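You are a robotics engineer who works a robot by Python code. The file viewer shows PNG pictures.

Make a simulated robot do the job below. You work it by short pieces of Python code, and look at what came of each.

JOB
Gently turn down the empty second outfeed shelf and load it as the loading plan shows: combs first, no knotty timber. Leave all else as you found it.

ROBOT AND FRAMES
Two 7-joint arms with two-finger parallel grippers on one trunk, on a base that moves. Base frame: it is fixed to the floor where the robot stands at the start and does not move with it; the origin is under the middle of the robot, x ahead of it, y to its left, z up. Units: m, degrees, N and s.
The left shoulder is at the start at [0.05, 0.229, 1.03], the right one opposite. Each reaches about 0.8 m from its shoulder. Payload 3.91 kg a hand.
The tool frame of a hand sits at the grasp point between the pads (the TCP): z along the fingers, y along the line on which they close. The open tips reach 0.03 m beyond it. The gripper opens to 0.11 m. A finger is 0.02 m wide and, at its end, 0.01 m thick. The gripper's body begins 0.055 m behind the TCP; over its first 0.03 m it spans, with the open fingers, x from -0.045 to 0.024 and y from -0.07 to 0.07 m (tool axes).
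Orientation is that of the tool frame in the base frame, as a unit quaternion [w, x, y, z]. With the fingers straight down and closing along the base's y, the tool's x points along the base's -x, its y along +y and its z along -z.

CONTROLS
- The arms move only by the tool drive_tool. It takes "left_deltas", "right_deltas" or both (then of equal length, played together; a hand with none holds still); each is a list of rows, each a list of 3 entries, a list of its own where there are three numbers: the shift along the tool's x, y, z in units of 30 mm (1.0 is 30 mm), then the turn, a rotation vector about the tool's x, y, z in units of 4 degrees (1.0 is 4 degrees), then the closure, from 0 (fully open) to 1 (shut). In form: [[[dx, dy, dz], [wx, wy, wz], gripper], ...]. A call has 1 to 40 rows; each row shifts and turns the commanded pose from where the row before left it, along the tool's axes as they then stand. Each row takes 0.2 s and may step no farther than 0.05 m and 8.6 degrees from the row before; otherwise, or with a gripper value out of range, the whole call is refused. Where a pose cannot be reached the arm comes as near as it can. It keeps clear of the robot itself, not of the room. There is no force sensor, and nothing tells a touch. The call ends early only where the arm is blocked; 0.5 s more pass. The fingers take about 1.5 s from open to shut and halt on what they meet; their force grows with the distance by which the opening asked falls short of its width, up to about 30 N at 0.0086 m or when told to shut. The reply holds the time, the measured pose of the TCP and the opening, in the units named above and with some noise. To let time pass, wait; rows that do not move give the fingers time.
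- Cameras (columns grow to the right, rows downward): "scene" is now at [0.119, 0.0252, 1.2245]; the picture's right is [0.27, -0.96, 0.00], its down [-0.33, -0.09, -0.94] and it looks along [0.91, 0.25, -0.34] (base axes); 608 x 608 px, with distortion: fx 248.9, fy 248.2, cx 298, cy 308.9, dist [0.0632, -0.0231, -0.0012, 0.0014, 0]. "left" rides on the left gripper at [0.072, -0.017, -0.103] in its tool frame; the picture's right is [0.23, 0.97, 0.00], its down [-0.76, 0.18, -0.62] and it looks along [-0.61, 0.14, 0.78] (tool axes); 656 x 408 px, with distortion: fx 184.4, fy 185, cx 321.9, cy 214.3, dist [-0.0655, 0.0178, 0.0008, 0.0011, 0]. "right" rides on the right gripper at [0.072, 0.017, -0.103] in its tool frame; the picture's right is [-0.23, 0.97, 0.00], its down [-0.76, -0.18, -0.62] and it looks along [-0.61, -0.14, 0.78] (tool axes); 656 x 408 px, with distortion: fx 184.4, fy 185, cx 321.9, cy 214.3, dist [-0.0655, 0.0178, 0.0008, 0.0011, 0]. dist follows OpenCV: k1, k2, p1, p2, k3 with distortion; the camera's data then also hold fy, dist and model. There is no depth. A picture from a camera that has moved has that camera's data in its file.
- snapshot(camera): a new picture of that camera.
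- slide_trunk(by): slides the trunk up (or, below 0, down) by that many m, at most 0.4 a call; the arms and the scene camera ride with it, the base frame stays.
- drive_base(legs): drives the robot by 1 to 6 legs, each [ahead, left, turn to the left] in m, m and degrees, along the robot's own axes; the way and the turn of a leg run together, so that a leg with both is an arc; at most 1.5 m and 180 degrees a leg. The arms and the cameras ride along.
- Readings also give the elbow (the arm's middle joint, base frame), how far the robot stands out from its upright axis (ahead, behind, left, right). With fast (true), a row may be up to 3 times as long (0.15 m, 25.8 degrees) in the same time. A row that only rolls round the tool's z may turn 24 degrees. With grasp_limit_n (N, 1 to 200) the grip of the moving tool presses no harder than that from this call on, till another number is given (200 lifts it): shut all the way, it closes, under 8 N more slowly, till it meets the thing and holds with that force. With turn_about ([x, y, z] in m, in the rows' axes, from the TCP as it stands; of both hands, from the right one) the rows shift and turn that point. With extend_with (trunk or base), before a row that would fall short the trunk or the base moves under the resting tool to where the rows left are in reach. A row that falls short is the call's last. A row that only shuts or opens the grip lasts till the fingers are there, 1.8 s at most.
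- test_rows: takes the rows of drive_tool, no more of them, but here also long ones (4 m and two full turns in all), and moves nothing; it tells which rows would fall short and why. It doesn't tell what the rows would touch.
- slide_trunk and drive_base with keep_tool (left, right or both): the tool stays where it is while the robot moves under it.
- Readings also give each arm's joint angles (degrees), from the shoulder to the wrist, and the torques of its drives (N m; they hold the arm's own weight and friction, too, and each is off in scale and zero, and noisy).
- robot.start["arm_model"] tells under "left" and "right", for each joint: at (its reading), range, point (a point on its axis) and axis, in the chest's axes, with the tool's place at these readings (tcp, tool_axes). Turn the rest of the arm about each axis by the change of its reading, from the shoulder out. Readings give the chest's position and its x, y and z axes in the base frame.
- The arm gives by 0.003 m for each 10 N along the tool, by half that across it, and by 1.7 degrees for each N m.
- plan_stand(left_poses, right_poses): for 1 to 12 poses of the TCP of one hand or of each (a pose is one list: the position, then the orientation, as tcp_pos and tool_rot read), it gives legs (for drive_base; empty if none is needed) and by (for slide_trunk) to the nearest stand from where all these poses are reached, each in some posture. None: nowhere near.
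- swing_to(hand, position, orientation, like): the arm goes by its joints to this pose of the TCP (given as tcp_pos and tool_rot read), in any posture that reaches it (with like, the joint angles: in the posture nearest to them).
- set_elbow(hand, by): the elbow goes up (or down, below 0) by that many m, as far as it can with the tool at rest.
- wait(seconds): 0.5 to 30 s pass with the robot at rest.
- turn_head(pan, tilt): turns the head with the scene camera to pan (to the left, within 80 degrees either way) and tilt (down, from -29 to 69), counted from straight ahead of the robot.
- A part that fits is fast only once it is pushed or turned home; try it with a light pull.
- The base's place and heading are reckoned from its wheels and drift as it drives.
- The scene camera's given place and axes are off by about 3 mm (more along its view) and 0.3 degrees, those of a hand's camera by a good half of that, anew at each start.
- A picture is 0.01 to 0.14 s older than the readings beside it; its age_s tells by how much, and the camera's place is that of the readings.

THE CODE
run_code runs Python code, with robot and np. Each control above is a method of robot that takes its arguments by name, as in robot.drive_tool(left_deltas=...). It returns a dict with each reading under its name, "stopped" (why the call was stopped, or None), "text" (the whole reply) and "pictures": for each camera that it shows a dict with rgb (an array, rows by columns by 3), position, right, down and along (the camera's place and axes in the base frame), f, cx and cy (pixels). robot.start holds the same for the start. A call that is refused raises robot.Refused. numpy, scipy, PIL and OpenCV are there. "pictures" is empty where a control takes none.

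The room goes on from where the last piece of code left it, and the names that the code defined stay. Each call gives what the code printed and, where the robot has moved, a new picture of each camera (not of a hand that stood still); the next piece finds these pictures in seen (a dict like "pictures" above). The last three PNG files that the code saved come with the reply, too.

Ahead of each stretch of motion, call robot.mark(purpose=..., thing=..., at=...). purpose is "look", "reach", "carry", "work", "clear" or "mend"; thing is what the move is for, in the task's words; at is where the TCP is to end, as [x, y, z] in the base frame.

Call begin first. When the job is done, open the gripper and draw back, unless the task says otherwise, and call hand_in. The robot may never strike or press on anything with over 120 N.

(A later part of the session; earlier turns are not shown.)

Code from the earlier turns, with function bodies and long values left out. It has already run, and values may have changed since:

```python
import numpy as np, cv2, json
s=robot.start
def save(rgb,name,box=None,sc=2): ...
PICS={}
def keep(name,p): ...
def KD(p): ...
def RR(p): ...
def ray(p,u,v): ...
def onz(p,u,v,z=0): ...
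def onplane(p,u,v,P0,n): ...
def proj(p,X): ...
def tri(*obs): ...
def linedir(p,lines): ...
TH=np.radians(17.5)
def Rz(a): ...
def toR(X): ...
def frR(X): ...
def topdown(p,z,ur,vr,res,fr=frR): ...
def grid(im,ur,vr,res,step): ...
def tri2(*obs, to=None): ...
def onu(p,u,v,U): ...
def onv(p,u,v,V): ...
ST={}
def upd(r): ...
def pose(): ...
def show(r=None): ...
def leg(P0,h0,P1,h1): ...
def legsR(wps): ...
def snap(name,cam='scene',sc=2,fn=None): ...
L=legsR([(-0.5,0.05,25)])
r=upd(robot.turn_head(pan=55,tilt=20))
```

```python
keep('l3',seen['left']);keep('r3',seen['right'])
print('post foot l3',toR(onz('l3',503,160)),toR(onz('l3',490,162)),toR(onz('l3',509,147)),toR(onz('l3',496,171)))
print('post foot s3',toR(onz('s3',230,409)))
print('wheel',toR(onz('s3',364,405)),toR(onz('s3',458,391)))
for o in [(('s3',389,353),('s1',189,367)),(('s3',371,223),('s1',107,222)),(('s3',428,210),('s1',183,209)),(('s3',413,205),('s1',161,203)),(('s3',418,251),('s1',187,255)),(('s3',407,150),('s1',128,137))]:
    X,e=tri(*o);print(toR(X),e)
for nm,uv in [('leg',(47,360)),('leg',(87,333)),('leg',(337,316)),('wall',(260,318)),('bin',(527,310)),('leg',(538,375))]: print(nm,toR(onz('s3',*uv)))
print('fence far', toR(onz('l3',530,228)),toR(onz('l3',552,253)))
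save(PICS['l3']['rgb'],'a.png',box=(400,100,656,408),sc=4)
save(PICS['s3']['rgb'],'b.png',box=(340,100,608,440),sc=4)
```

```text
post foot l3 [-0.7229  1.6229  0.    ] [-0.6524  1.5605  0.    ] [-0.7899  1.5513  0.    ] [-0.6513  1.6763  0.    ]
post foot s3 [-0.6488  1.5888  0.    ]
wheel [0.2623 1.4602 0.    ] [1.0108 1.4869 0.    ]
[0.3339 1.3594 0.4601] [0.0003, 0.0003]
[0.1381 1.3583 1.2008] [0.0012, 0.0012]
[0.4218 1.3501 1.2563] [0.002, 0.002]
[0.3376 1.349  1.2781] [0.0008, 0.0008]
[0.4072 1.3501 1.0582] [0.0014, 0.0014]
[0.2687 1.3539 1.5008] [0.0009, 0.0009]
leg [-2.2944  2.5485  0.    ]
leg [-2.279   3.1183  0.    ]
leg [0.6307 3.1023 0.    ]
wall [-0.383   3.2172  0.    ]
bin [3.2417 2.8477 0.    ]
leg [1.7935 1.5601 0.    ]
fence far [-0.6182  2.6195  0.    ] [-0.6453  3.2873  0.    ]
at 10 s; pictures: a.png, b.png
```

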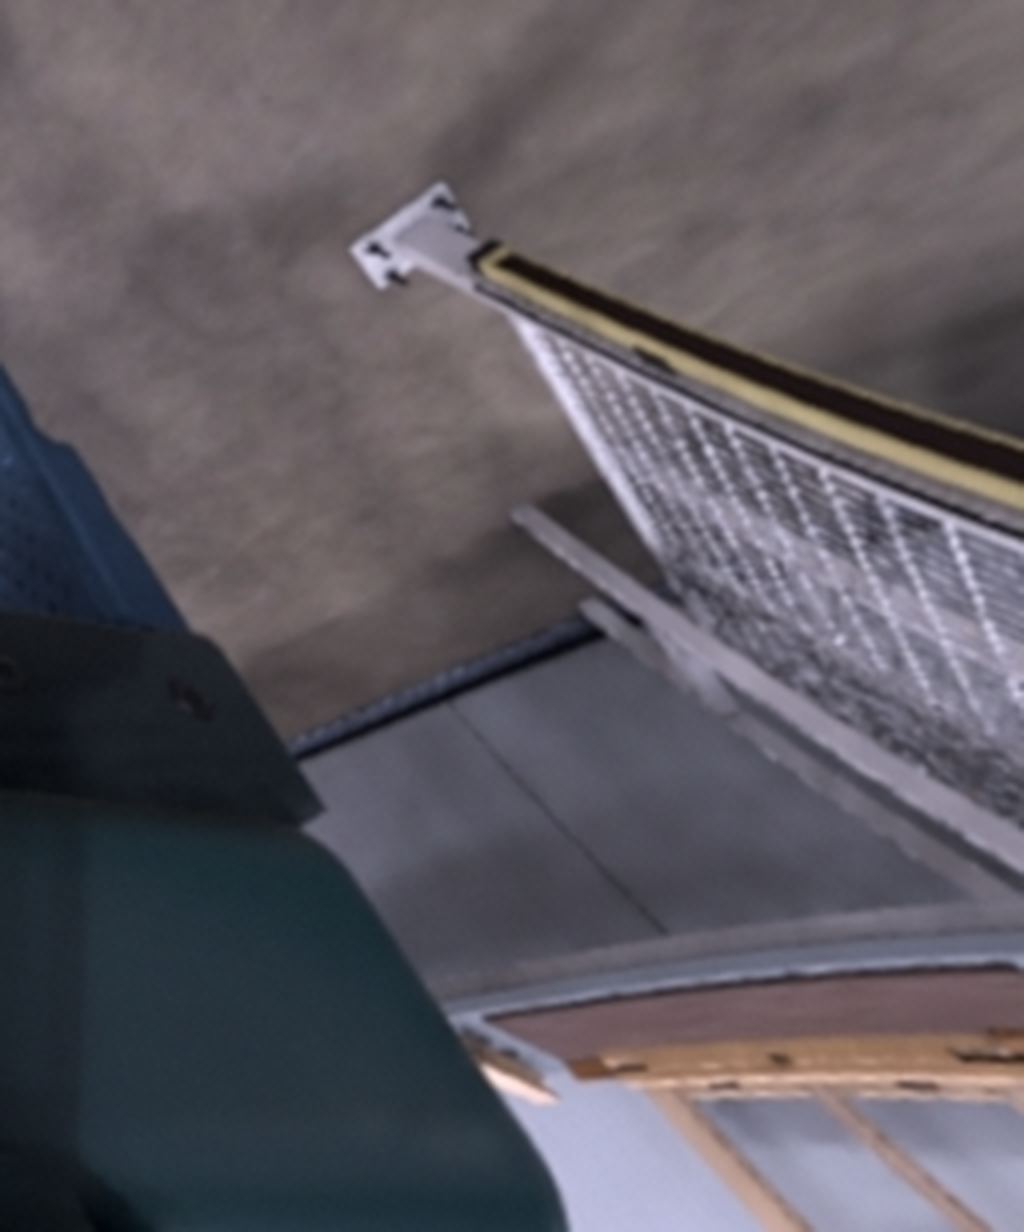

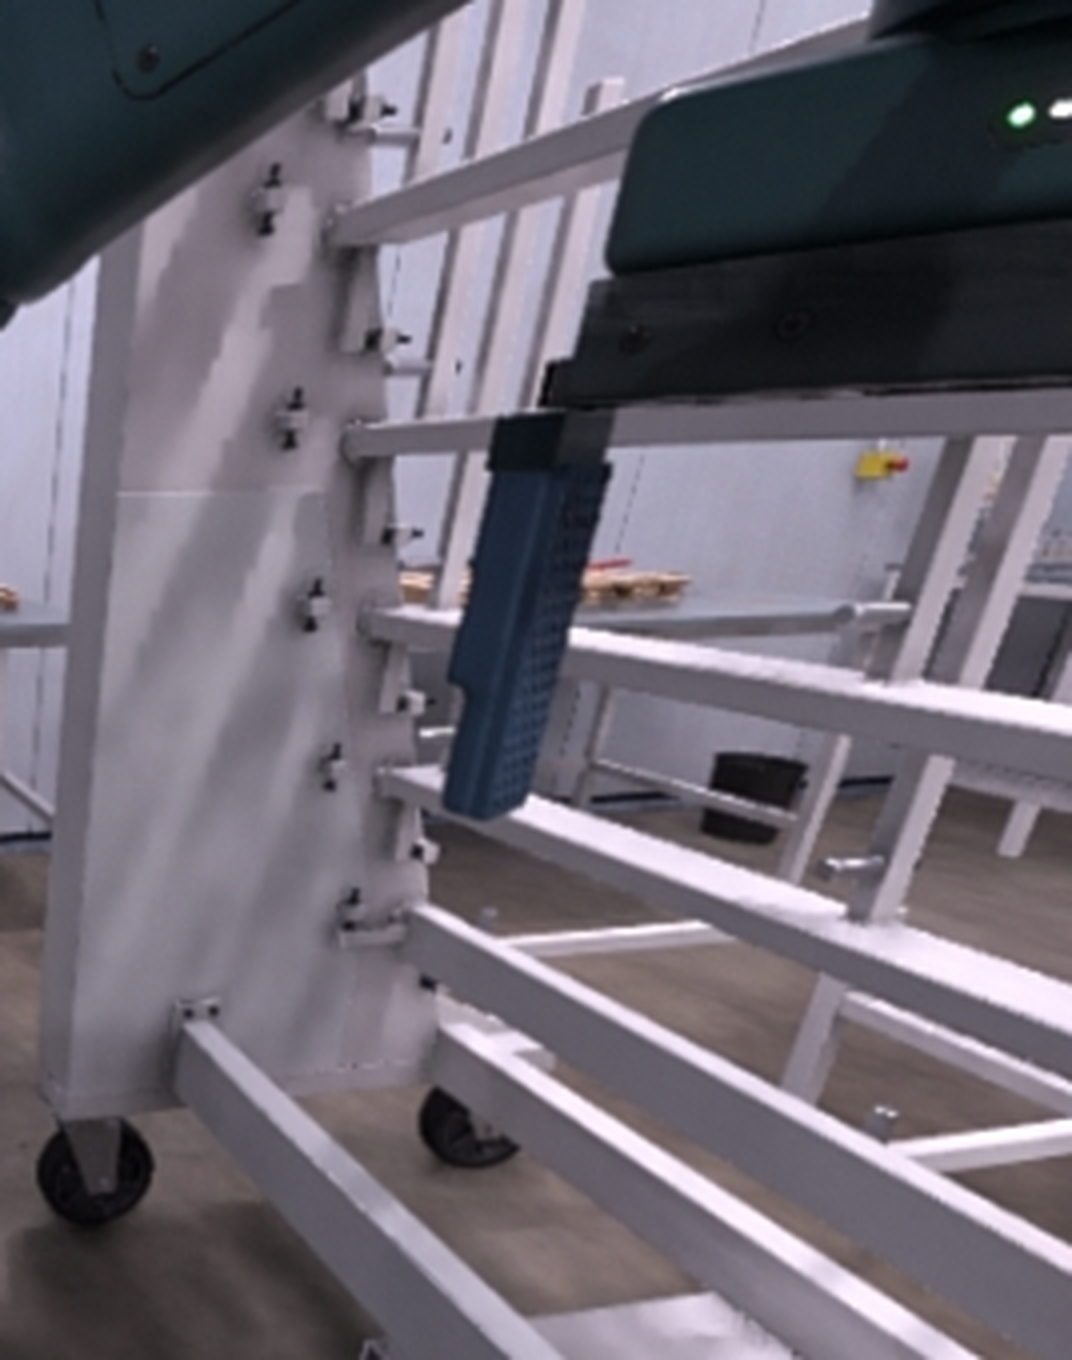

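```python
from scipy.spatial.transform import Rotation as Rot
from scipy.optimize import least_squares
AM=s['arm_model']
def fk(a,q,full=False):
    m=AM[a];R=np.eye(3);t=np.zeros(3);pts=[];axs=[]
    for i in range(7):
        p=np.array(m['point'][i]);ax=np.array(m['axis'][i]);ax=ax/np.linalg.norm(ax)
        pts.append(R@p+t);axs.append(R@ax)
        Ri=Rot.from_rotvec(ax*np.radians(q[i]-m['at'][i])).as_matrix()
        t=t+R@(p-Ri@p);R=R@Ri
    T=np.array(m['tool_axes']).T
    u_,_,v_=np.linalg.svd(T);T=u_@v_
    P=R@np.array(m['tcp'])+t
    return (P,R@T,np.array(pts),np.array(axs)) if full else (P,R@T)
for a in('left','right'):
    P,R,pts,axs=fk(a,[0]*7,True);print(a,P,'\n',R,'\n',np.hstack([pts,axs]))
print('duct',[toR(onz('r0',*uv,0.03)) for uv in [(40,135),(52,117),(120,188),(137,178),(0,110),(0,72)]])
print('blue thing',[toR(onz('s0',*uv,0.0)) for uv in [(353,375),(349,353),(390,375)]])
print('other rack wheel',[toR(onz('s0',*uv,0.0)) for uv in [(483,295),(520,308),(430,280)]])
print('tbl corners',[toR(onz('s0',*uv,0.80)) for uv in [(27,297),(165,296),(198,272)]])
save(PICS['r3']['rgb'],'a.png',box=(0,40,300,408),sc=4)
save(PICS['s0']['rgb'],'b.png',box=(330,180,608,470),sc=4)
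```

```text
left [ 0.05    0.2291 -0.8001] 
 [[-1.      0.0001  0.    ]
 [ 0.0001  1.      0.    ]
 [-0.      0.     -1.    ]] 
 [[ 0.05    0.1646  0.      0.     -1.      0.    ]
 [ 0.05    0.229   0.      1.      0.     -0.    ]
 [ 0.05    0.229  -0.093   0.     -0.      1.    ]
 [ 0.07    0.2291 -0.3101 -0.0001 -1.      0.    ]
 [ 0.0501  0.2291 -0.4061 -0.0001  0.      1.    ]
 [ 0.05    0.2291 -0.6101 -0.0001 -1.     -0.0001]
 [ 0.05    0.2292 -0.6651 -0.     -0.      1.    ]]
right [ 0.0501 -0.2291 -0.8   ] 
 [[-1.     -0.     -0.    ]
 [-0.      1.     -0.0002]
 [ 0.     -0.0002 -1.    ]] 
 [[ 0.05   -0.1646  0.      0.     -1.      0.    ]
 [ 0.05   -0.229   0.     -1.      0.     -0.    ]
 [ 0.05   -0.229  -0.093  -0.     -0.0001 -1.    ]
 [ 0.0701 -0.2291 -0.31    0.0001 -1.      0.0001]
 [ 0.0501 -0.229  -0.406  -0.0001 -0.0001 -1.    ]
 [ 0.05   -0.2291 -0.61    0.0001 -1.      0.0002]
 [ 0.05   -0.2291 -0.665  -0.     -0.0002 -1.    ]]
duct [array([-0.449 , -2.0808,  0.03  ]), array([-0.4513, -1.8622,  0.03  ]), array([ 0.0361, -2.0905,  0.03  ]), array([ 0.0663, -1.8586,  0.03  ]), array([-0.5942, -2.0649,  0.03  ]), array([-0.6368, -1.7815,  0.03  ])]
blue thing [array([ 1.883 , -0.5247,  0.    ]), array([ 2.2441, -0.5735,  0.    ]), array([ 1.8778, -0.8301,  0.    ])]
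other rack wheel [array([ 4.1122, -3.2151,  0.    ]), array([ 3.4602, -3.2561,  0.    ]), array([ 5.2355, -2.9393,  0.    ])]
tbl corners [array([1.5409, 1.4514, 0.8   ]), array([1.5476, 0.7154, 0.8   ]), array([2.2546, 0.7685, 0.8   ])]
at 10 s; pictures: a.png, b.png
```

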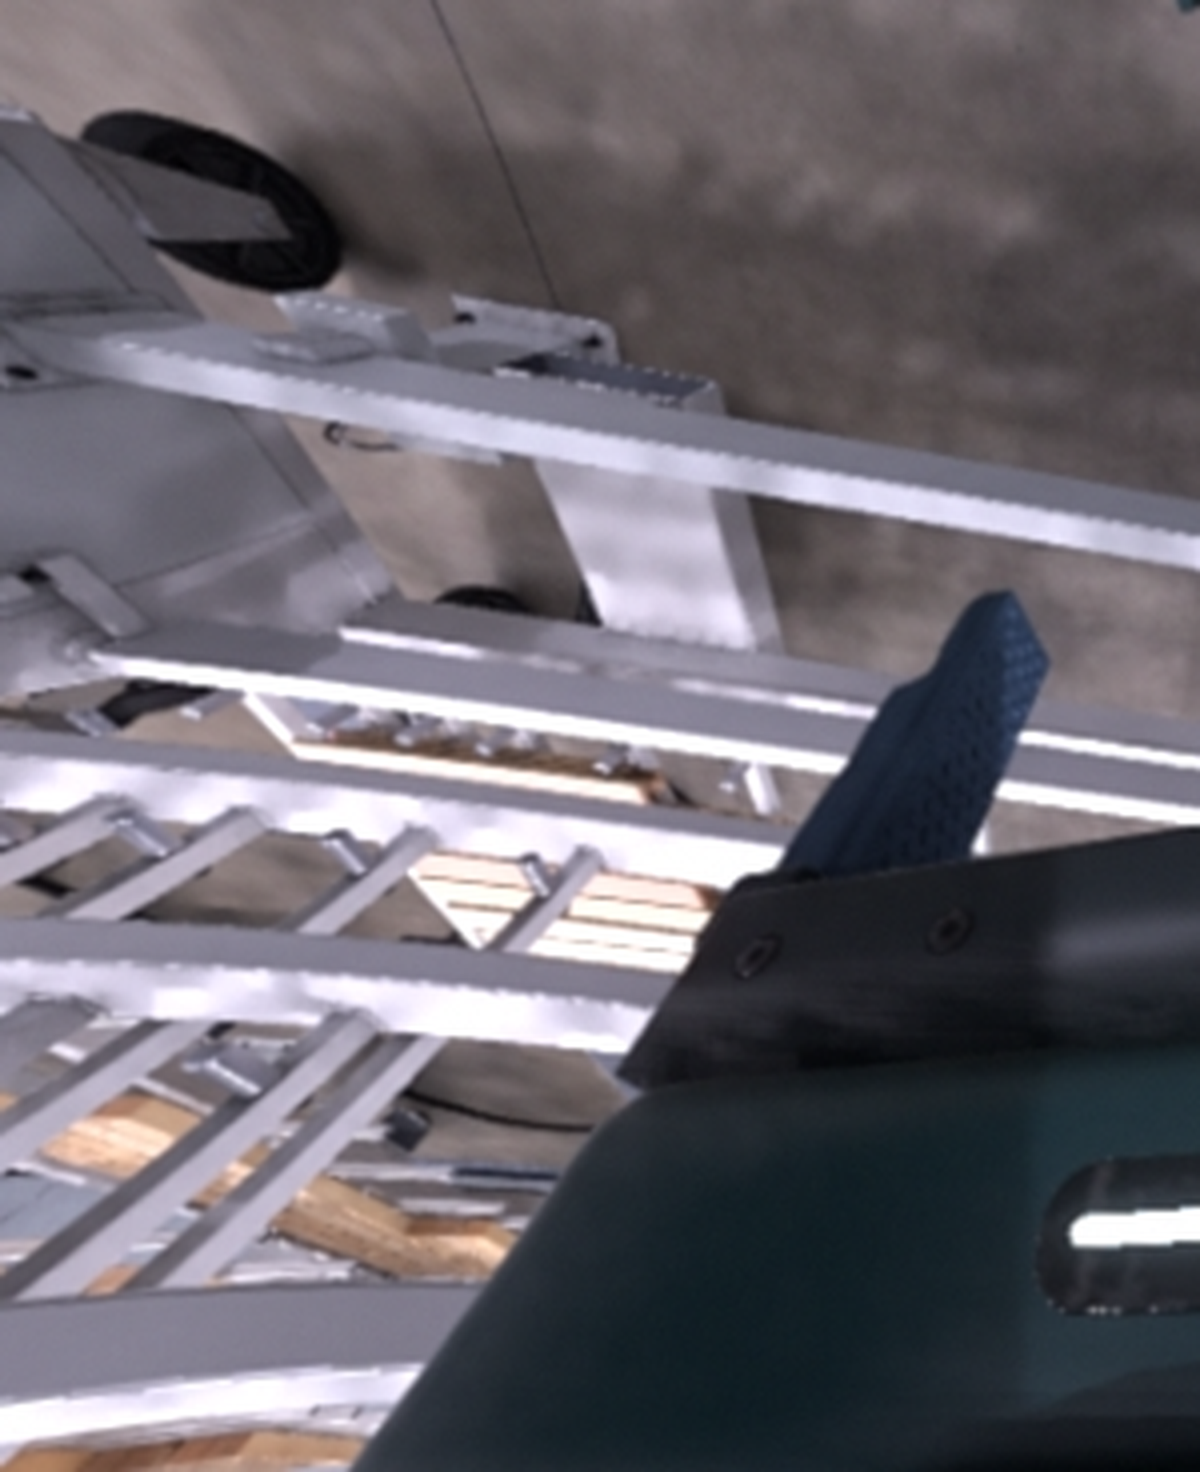

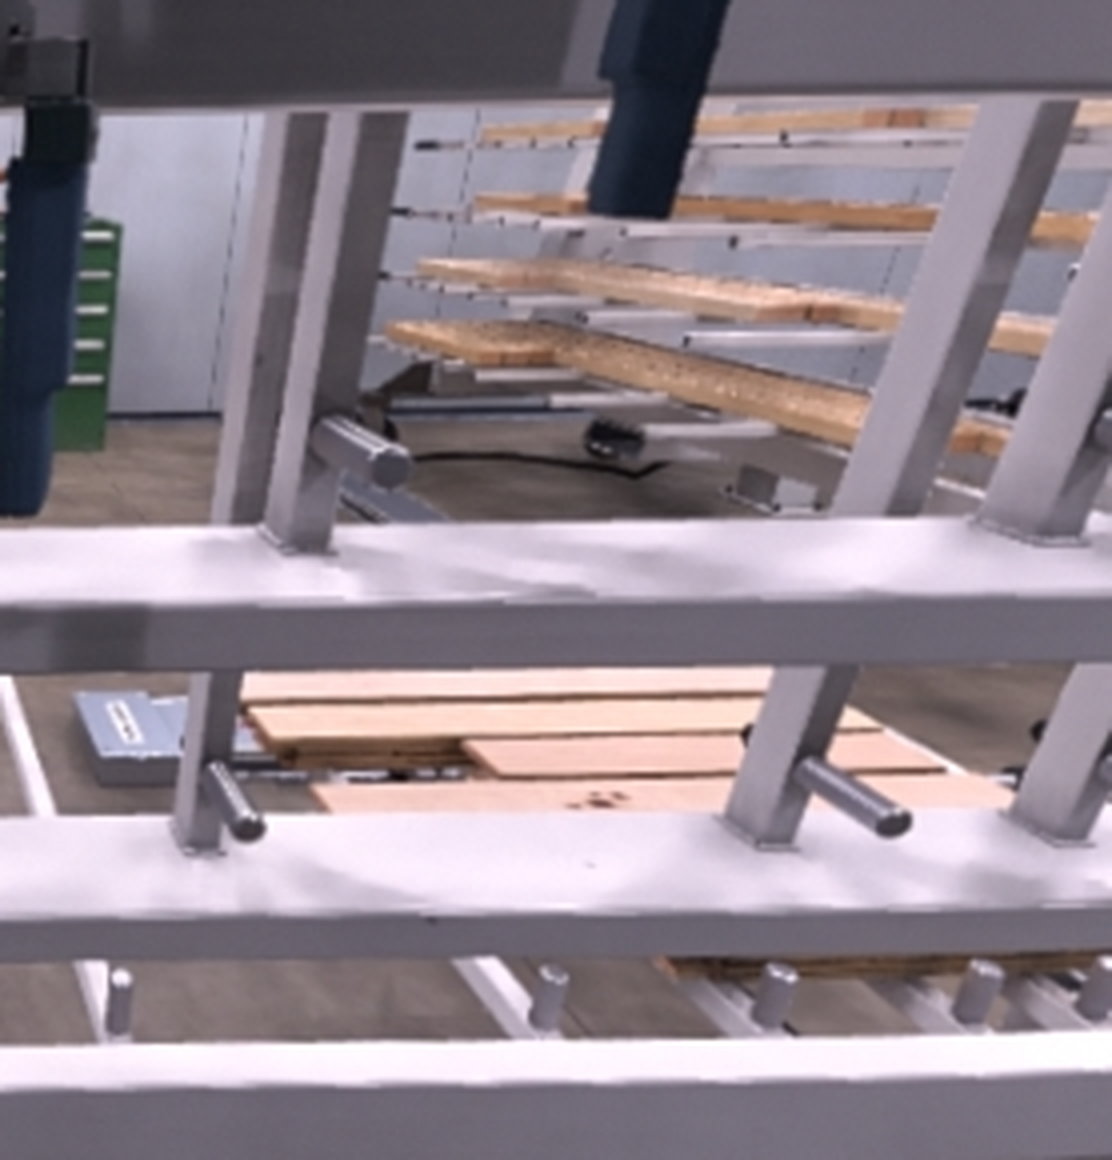

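```python
def quat(R):
    q=Rot.from_matrix(R).as_quat(); return [float(q[3]),float(q[0]),float(q[1]),float(q[2])]
def qR(q): return Rot.from_quat([q[1],q[2],q[3],q[0]]).as_matrix()
def chest():
    return np.array(ST['chest position']),np.array(ST['chest axes']).T
def fkW(a,q):
    C,Rc=chest();P,R=fk(a,q);return C+Rc@P,Rc@R
print(fkW('left',ST['left_joint angles'])[0],ST['left_tcp_pos'])
def pathdev(a,q0,q1,pr=False):
    q0=np.array(q0,float);q1=np.array(q1,float);A=fk(a,q0)[0];B=fk(a,q1)[0];dv=[];mx=[]
    for t in np.linspace(0,1,21):
        P,R,pts,_=fk(a,q0+(q1-q0)*t,True);d=B-A;k=np.clip((P-A)@d/(d@d),0,1);dv.append(np.linalg.norm(P-A-k*d));mx.append(P)
        if pr and round(t*20)%2==0: print(round(t,2),P,R[:,2],pts[3])
    mx=np.array(mx);return round(max(dv),3),mx.min(0),mx.max(0)
for a,c in [('left',[5,3,-25,135,20,-85,0]),('left',[0,3,-30,125,60,-70,30]),('left',[10,0,-35,125,90,-40,70]),('right',[5,3,-25,135,20,-85,0]),('right',[10,0,-35,125,-90,40,-110]),('right',[0,3,-25,130,-140,80,-150])]:
    P,R,pts,_=fk(a,c,True);print(a,c,'tcp',P,'z',R[:,2],'x',R[:,0],'elb',pts[3],'wr',pts[5]);print('   ',pathdev(a,ST[a+'_joint angles'],c))
```

```text
[-0.3069  0.2067  1.1791] [-0.3063, 0.2068, 1.1806]
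left [5, 3, -25, 135, 20, -85, 0] tcp [ 0.3899  0.0203 -0.2085] z [ 0.5648 -0.5824 -0.5846] x [-0.531   0.2857 -0.7977] elb [ 0.0951  0.2368 -0.3073] wr [ 0.2826  0.131  -0.0974]
    (np.float64(0.093), array([ 0.3339, -0.0575, -0.2085]), array([0.3906, 0.1114, 0.1496]))
left [0, 3, -30, 125, 60, -70, 30] tcp [ 0.3032 -0.0853 -0.2069] z [ 0.069  -0.9684 -0.2397] x [-0.9721 -0.0113 -0.2343] elb [ 0.0673  0.2353 -0.3102] wr [ 0.2901  0.0987 -0.1614]
    (np.float64(0.048), array([ 0.2971, -0.1041, -0.2069]), array([0.3694, 0.1114, 0.1496]))
left [10, 0, -35, 125, 90, -40, 70] tcp [ 0.3131 -0.0984 -0.0255] z [ 0.0667 -0.8865  0.458 ] x [-0.8398  0.1979  0.5055] elb [ 0.12    0.2176 -0.3025] wr [ 0.3004  0.07   -0.1126]
    (np.float64(0.067), array([ 0.2593, -0.1365, -0.0594]), array([0.3538, 0.1114, 0.1496]))
right [5, 3, -25, 135, 20, -85, 0] tcp [ 0.3901 -0.0202 -0.2085] z [ 0.5648  0.5823 -0.5847] x [-0.5311 -0.2858 -0.7977] elb [ 0.0952 -0.2368 -0.3072] wr [ 0.2827 -0.1308 -0.0975]
    (np.float64(0.282), array([ 0.3458, -0.1336, -0.2085]), array([0.4687, 0.185 , 0.2092]))
right [10, 0, -35, 125, -90, 40, -110] tcp [ 0.3131  0.0985 -0.0255] z [0.0667 0.8865 0.4579] x [-0.8398 -0.1979  0.5055] elb [ 0.1201 -0.2176 -0.3024] wr [ 0.3004 -0.0699 -0.1125]
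    (np.float64(0.1), array([ 0.2559, -0.1336, -0.1067]), array([0.4295, 0.1641, 0.2092]))
right [0, 3, -25, 130, -140, 80, -150] tcp [ 0.3436  0.0288 -0.2349] z [ 0.2924  0.8093 -0.5095] x [-0.915   0.0819 -0.3951] elb [ 0.0682 -0.2368 -0.31  ] wr [ 0.2881 -0.125  -0.1381]
    (np.float64(0.082), array([ 0.3301, -0.1336, -0.2349]), array([0.439 , 0.0983, 0.2092]))
at 10 s; pictures: none, as the robot has not moved
```

```python
QT=[-18,2,-10,132,0,-78,0]
for a in('left','right'):
    P,R,pts,_=fk(a,QT,True);print(a,'tcp',P,'z',R[:,2],'elb',pts[3],'wr',pts[5]);print('   ',pathdev(a,ST[a+'_joint angles'],QT))
def swingq(a,q,purpose,thing):
    P,R=fkW(a,q); robot.mark(purpose=purpose,thing=thing,at=P.tolist())
    r=robot.swing_to(hand=a,position=P.tolist(),orientation=quat(R),like=[float(x) for x in q]);show(r);return r
for a in('left','right'):
    try: swingq(a,QT,'reach','second outfeed shelf (arms in for the narrow way round)')
    except robot.Refused as e: print('refused',e);break
snap('s4',fn='a.png')
```

```text
left tcp [ 0.3604  0.1661 -0.3513] z [ 0.5747 -0.12   -0.8095] elb [-0.0271  0.2364 -0.3009] wr [ 0.2513  0.189  -0.1975]
    (np.float64(0.194), array([ 0.3339, -0.0367, -0.3513]), array([0.4297, 0.1661, 0.1496]))
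right tcp [ 0.3606 -0.1661 -0.3513] z [ 0.5746  0.1199 -0.8096] elb [-0.027  -0.2364 -0.3009] wr [ 0.2514 -0.1888 -0.1975]
    (np.float64(0.314), array([ 0.3606, -0.1661, -0.3513]), array([0.5206, 0.1721, 0.2092]))
t 15.6 stopped None | base R [-0.4876  0.0505] 24.4 | chest z 1.0294 out [0.442, 0.295, 0.295, 0.388]
  left R [-0.2312  0.3499  0.6781] w 0.1099 q [-17.7, 3.3, -10.4, 132.0, 0.5, -78.1, 1.2] elb [-0.6139  0.2605  0.7295]
  right R [-0.0739  0.092   1.2386] w 0.1098 q [151.0, 19.5, -112.2, 64.9, -38.2, 115.2, -134.0] elb [-0.173  -0.1557  1.2832]
t 22.9 stopped None | base R [-0.4876  0.0505] 24.4 | chest z 1.0297 out [0.397, 0.295, 0.295, 0.295]
  left R [-0.231   0.3498  0.6782] w 0.1099 q [-17.8, 2.5, -10.1, 132.0, 0.4, -78.1, 0.4] elb [-0.6098  0.2562  0.7273]
  right R [-0.0902  0.0465  0.6772] w 0.1098 q [-17.9, 2.9, -10.1, 131.9, 0.7, -77.9, 0.7] elb [-0.4113 -0.1828  0.7302]
at 23 s; pictures: scene, right, left, a.png
```

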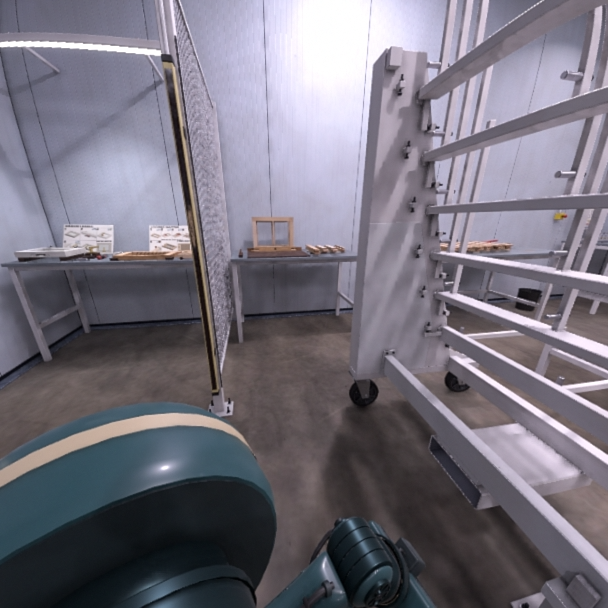

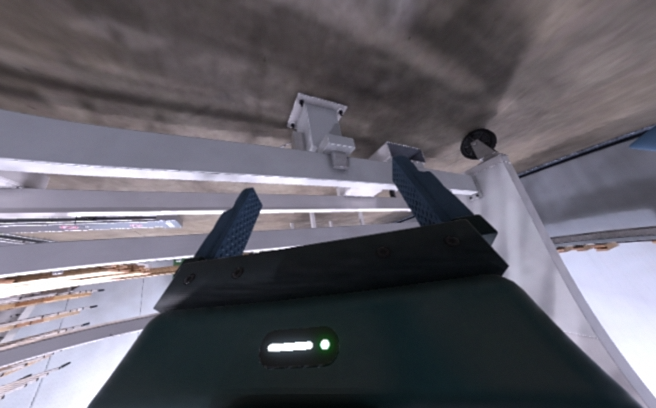

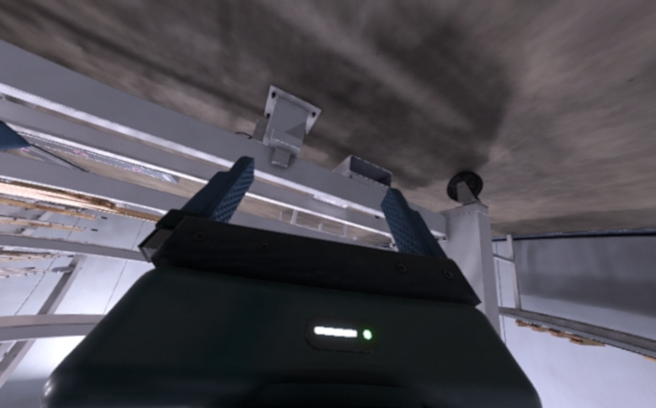

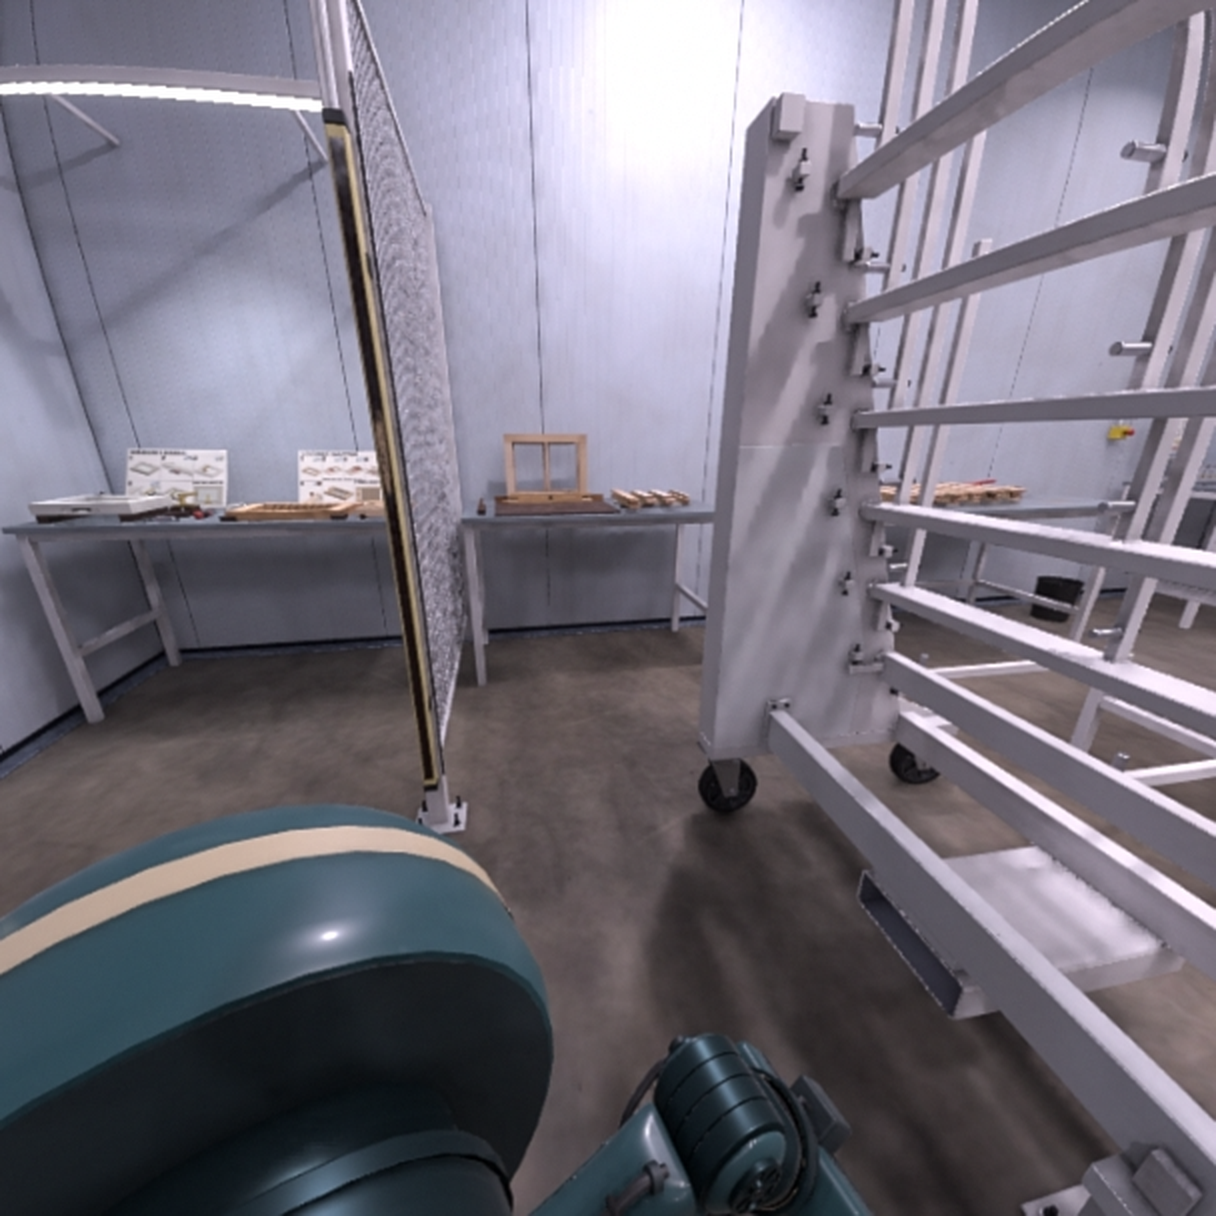

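```python
print(onu('s4',350.5,366,0.138),onu('s4',357,378,0.138),onu('s4',374,66,0.138),onu('s4',386,49,0.138))
print('foot',toR(onz('s4',232,415)),toR(onz('s4',233,402)),'leg',toR(onz('s4',241,342)))
L=legsR([(-0.40,0.50,75),(-0.27,1.05,90),(-0.26,1.45,88)]);print(L)
robot.mark(purpose='reach',thing='second outfeed shelf (way round the rack)',at=frR([-0.26,1.8,0.68]).tolist())
r=upd(robot.turn_head(pan=-15,tilt=28))
r=robot.drive_base(legs=L[:2]);show(r)
snap('s5',fn='a.png')
```

```text
[0.138  1.4525 0.3311] [0.138  1.3469 0.3146] [0.138  1.4913 1.834 ] [0.138  1.3899 1.8429]
foot [-0.6321  1.5297  0.    ] [-0.6334  1.6546  0.    ] leg [-0.6067  2.5726  0.    ]
[[0.4127910948246297, 0.23140069923179282, 50.60000000000001], [0.5638719987676317, -0.05726181383321446, 15.000000000000009], [0.40013391644438806, -0.003017667580002892, -2.0000000000000027]]
t 30.5 stopped None | base R [-0.2761  1.0292] 89.8 | chest z 1.0304 out [0.397, 0.295, 0.295, 0.295]
  left R [-0.4382  1.391   0.6781] w 0.1099 q [-17.8, 2.5, -10.1, 132.0, 0.4, -78.1, 0.4] elb [-0.5156  1.0051  0.7288]
  right R [-0.1038  1.3876  0.6787] w 0.1098 q [-17.9, 3.0, -10.1, 132.0, 0.7, -78.0, 0.7] elb [-0.0325  1.0008  0.7327]
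at 31 s; pictures: scene, right, left, a.png
```

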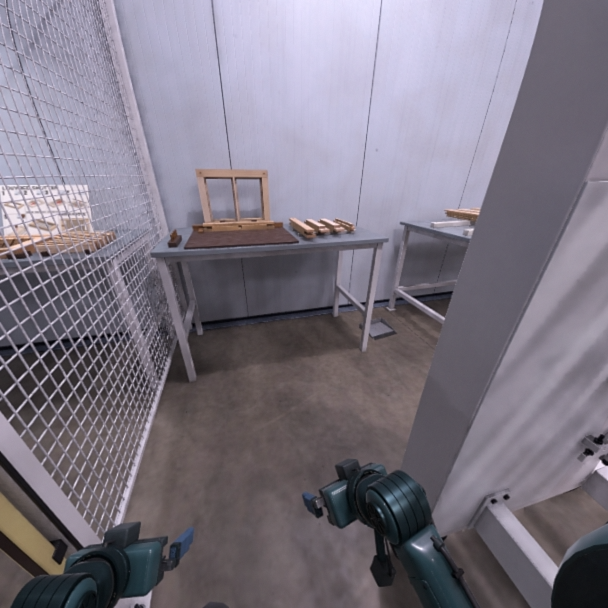

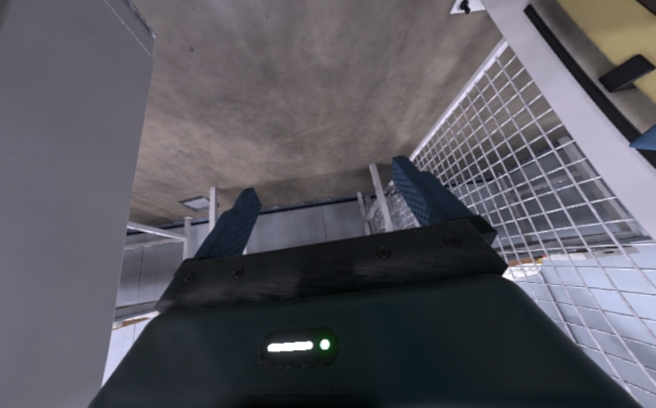

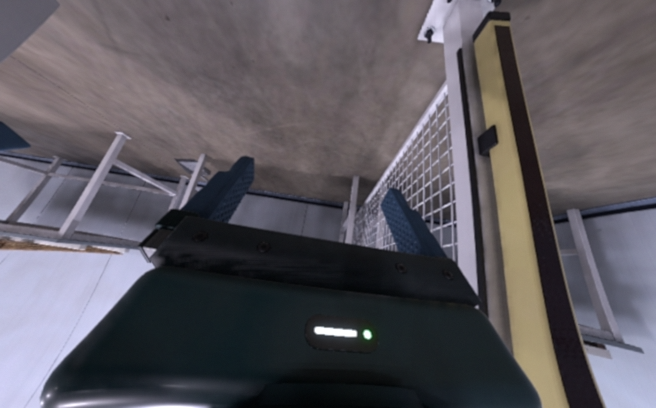

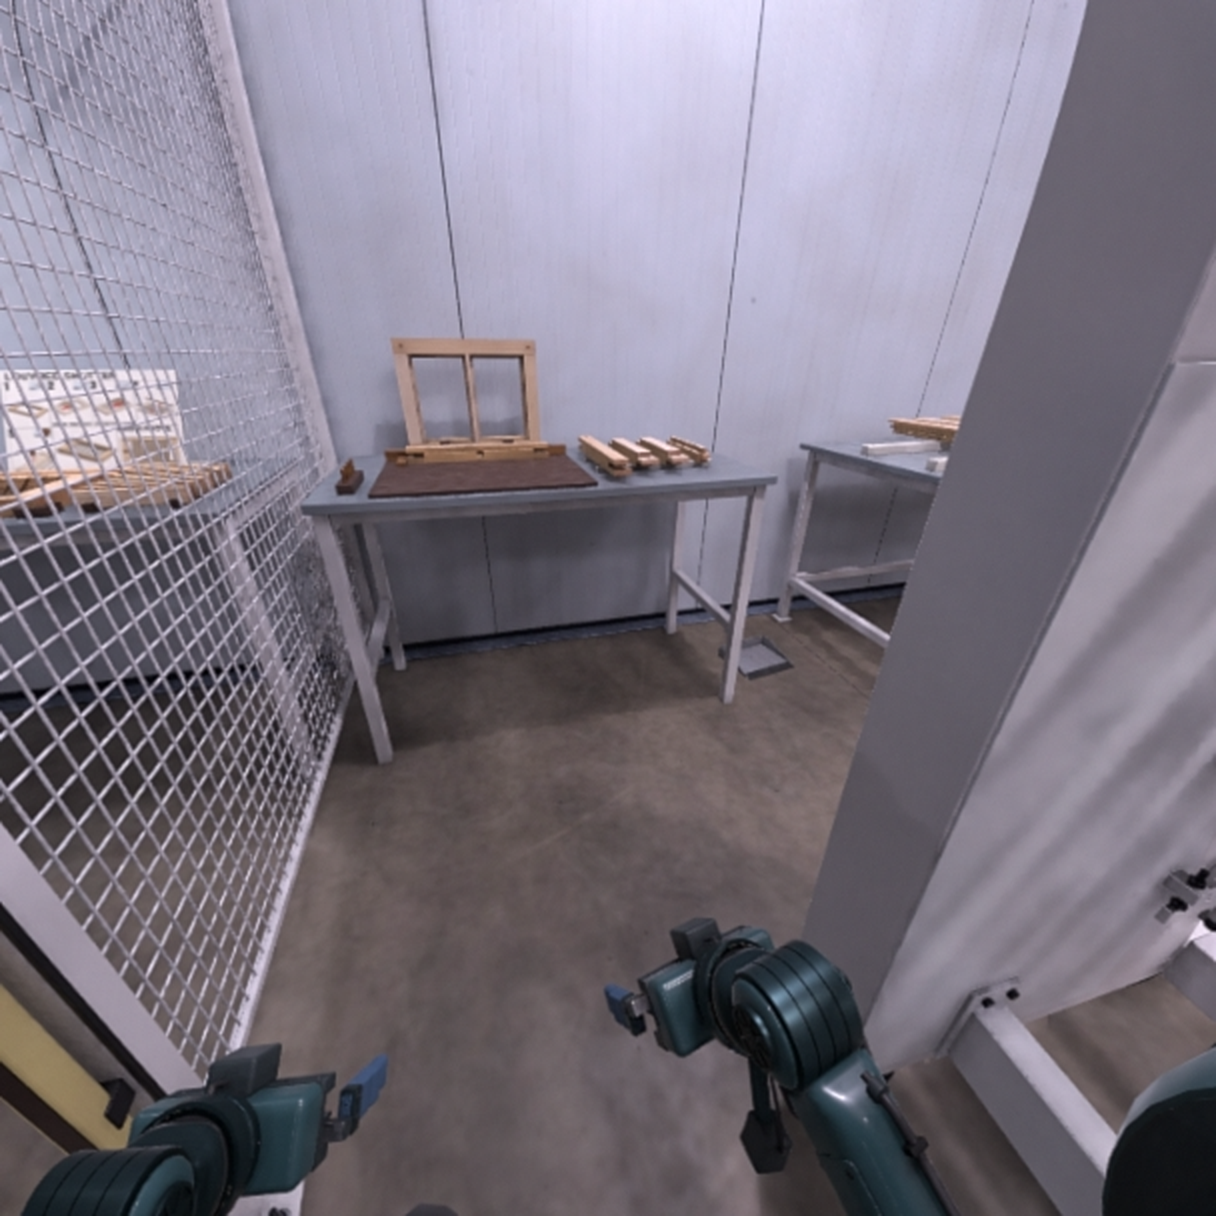

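```python
keep('l5',seen['left']);keep('r5',seen['right'])
for nm,p,uv in [('legL','s5',(192,381)),('legR','s5',(364,351)),('leg2','s5',(391,309)),('dust','s5',(395,332)),('leg3','l5',(123,134)),('foot','l5',(419,40)),('footr','r5',(451,13)),('foots','s5',(151,600))]:
    print(nm,toR(onz(p,*uv)))
for o in [(('s5',489,497),('s4',384,352)),(('s5',586,182),('s4',371,223))]:
    X,e=tri(*o);print(toR(X),e)
print('plate edges'); 
def bearing(obs):
    A=[];b=[]
    for p,u,v in obs:
        o,d=ray(p,u,v);o=toR(o);d=toR(d);n=np.array([-d[1],d[0]]);n/=np.linalg.norm(n);A.append(n);b.append(n@o[:2])
    A=np.array(A);b=np.array(b);x=np.linalg.lstsq(A,b,rcond=None)[0];return x,A@x-b
print(bearing([('s5',404,462),('r5',135,200),('s4',351,366)]),bearing([('s5',436,510),('s4',357,378)]))
print('tbl',toR(onz('s5',388,239,0.9)),toR(onz('s5',151,254,0.9)),toR(onz('s5',400,222,0.9)))
```

```text
legL [-0.5985  2.539   0.    ]
legR [0.6625 2.5261 0.    ]
leg2 [1.2686 3.0853 0.    ]
dust [1.0536 2.7001 0.    ]
leg3 [1.2207 2.3719 0.    ]
foot [-0.6376  1.639  -0.    ]
footr [-0.6368  1.6341 -0.    ]
foots [-0.6273  1.5487  0.    ]
[0.3087 1.363  0.4705] [0.0067, 0.0067]
[0.145  1.3728 1.199 ] [0.0001, 0.0001]
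plate edges
(array([0.1607, 1.496 ]), array([ 0.0038, -0.0041,  0.0003])) (array([0.1455, 1.3622]), array([-0., -0.]))
tbl [0.5953 2.3665 0.9   ] [-0.5832  2.3747  0.9   ] [0.9887 2.8272 0.9   ]
at 31 s; pictures: none, as the robot has not moved
```

```python
L=legsR([(-0.25,1.55,86),(0.20,1.97,0),(0.85,1.97,0)]);print(L)
robot.mark(purpose='reach',thing='second outfeed shelf (way round the rack)',at=frR([1.2,1.97,0.68]).tolist())
r=robot.drive_base(legs=L);show(r)
snap('s6',fn='a.png')
```

```text
[[0.5215434006322394, -0.007003112490488184, -3.800000000000018], [0.6773681215056349, 0.0002963377615255132, -86.0], [0.6499999999999999, -8.995542740361626e-17, 0.0]]
t 40.5 stopped None | base R [0.8211 1.9444] 0.2 | chest z 1.029 out [0.396, 0.295, 0.295, 0.295]
  left R [1.1856 2.1176 0.6776] w 0.1099 q [-17.8, 2.5, -10.1, 132.0, 0.4, -78.1, 0.4] elb [0.7976 2.1849 0.7272]
  right R [1.1858 1.7822 0.6779] w 0.1098 q [-17.9, 3.0, -10.1, 132.0, 0.7, -78.0, 0.7] elb [0.8017 1.7058 0.7309]
at 41 s; pictures: scene, right, left, a.png
```

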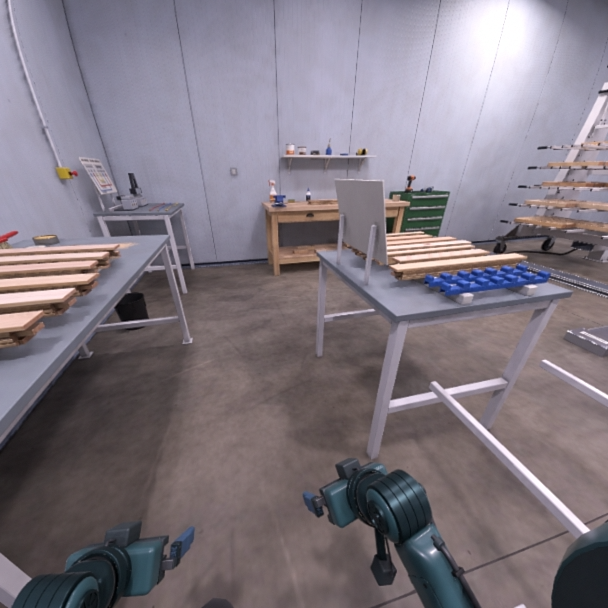

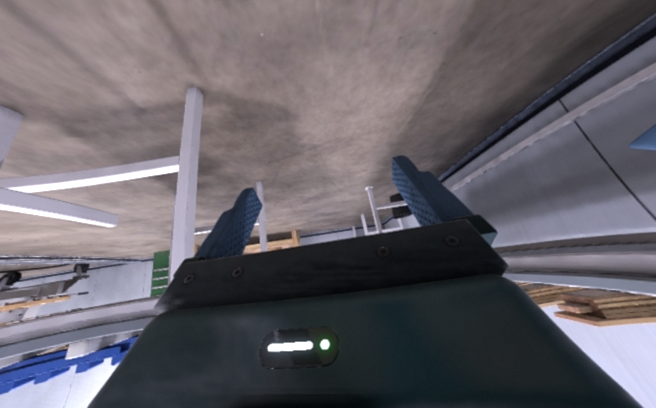

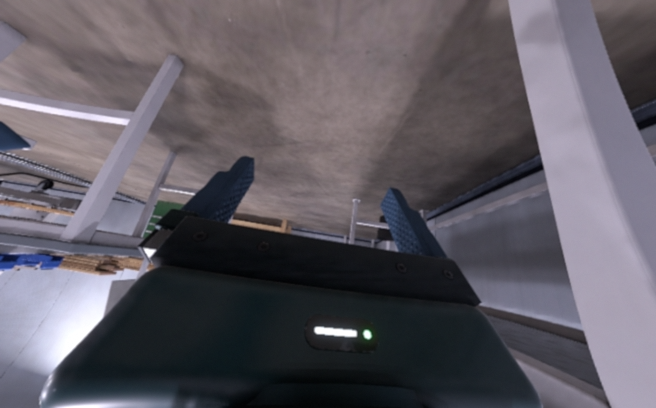

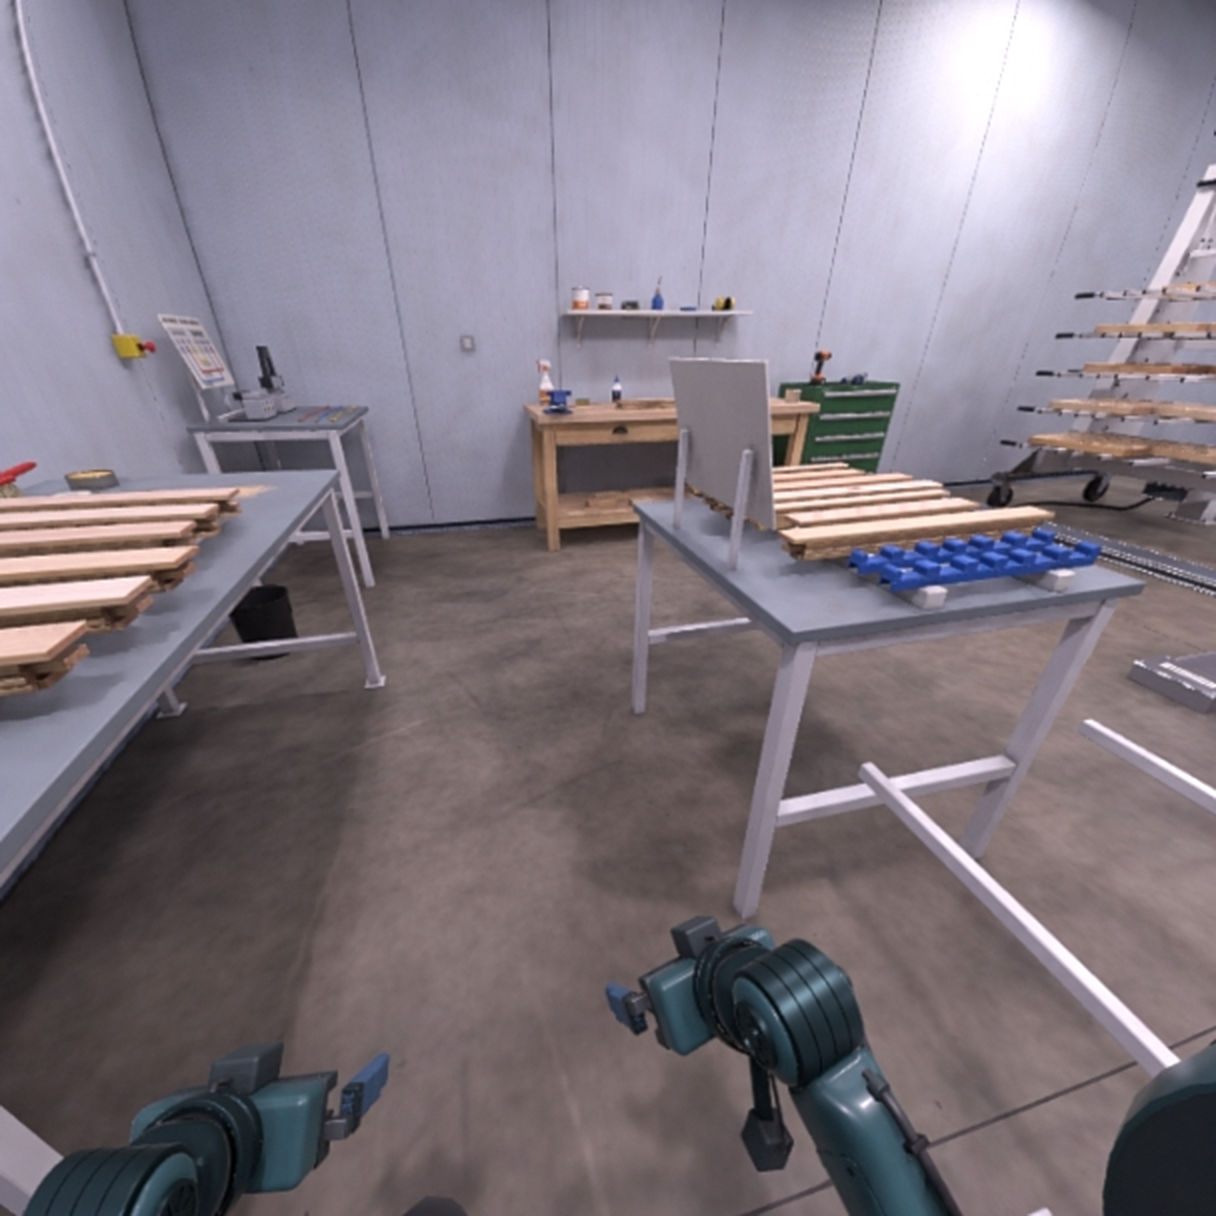

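```python
keep('l6',seen['left']);keep('r6',seen['right'])
for nm,p,uv in [('near leg','s6',(373,458)),('far leg','s6',(319,356)),('near R leg','s6',(484,430)),('wall tbl leg','s6',(187,343)),('wall tbl leg2','s6',(85,356)),('rej','s6',(565,339))]:
    print(nm,toR(onz(p,*uv)))
for z in (0.75,0.8,0.85):
    print(z,[toR(onz('s6',*uv,z))[:2] for uv in [(397,317),(571,292),(316,251),(170,235),(0,422)]])
for o in [(('s6',397,317),('s0',27,297)),(('s6',571,292),('s0',165,296))]:
    X,e=tri(*o);print(toR(X),e)
print(bearing([('s6',373,458),('r6',194,88),('l6',174,56)]))
robot.mark(purpose='look',thing='second outfeed shelf',at=ST['right_tcp_pos'])
r=upd(robot.turn_head(pan=-79,tilt=8))
snap('s7',fn='a.png')
```

```text
near leg [1.5711 1.3903 0.    ]
far leg [2.3631 1.3913 0.    ]
near R leg [1.5687 0.7458 0.    ]
wall tbl leg [2.7972 2.3797 0.    ]
wall tbl leg2 [2.8164 3.0812 0.    ]
rej [ 2.0888 -0.6108  0.    ]
0.75 [array([1.6276, 1.3718]), array([1.6336, 0.5388]), array([2.5814, 1.3703]), array([3.3649, 2.4312]), array([1.4501, 2.4344])]
0.8 [array([1.5534, 1.4319]), array([1.5587, 0.6893]), array([2.4037, 1.4306]), array([3.1022, 2.3763]), array([1.3951, 2.3792])]
0.85 [array([1.4791, 1.4919]), array([1.4838, 0.8397]), array([2.226 , 1.4908]), array([2.8395, 2.3215]), array([1.3401, 2.324 ])]
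[1.5369 1.4444 0.8058] [0.0045, 0.0045]
[1.5457 0.7133 0.8044] [0.0037, 0.0037]
(array([1.5955, 1.3691]), array([-0.0003,  0.0002,  0.    ]))
at 42 s; pictures: scene, a.png
```

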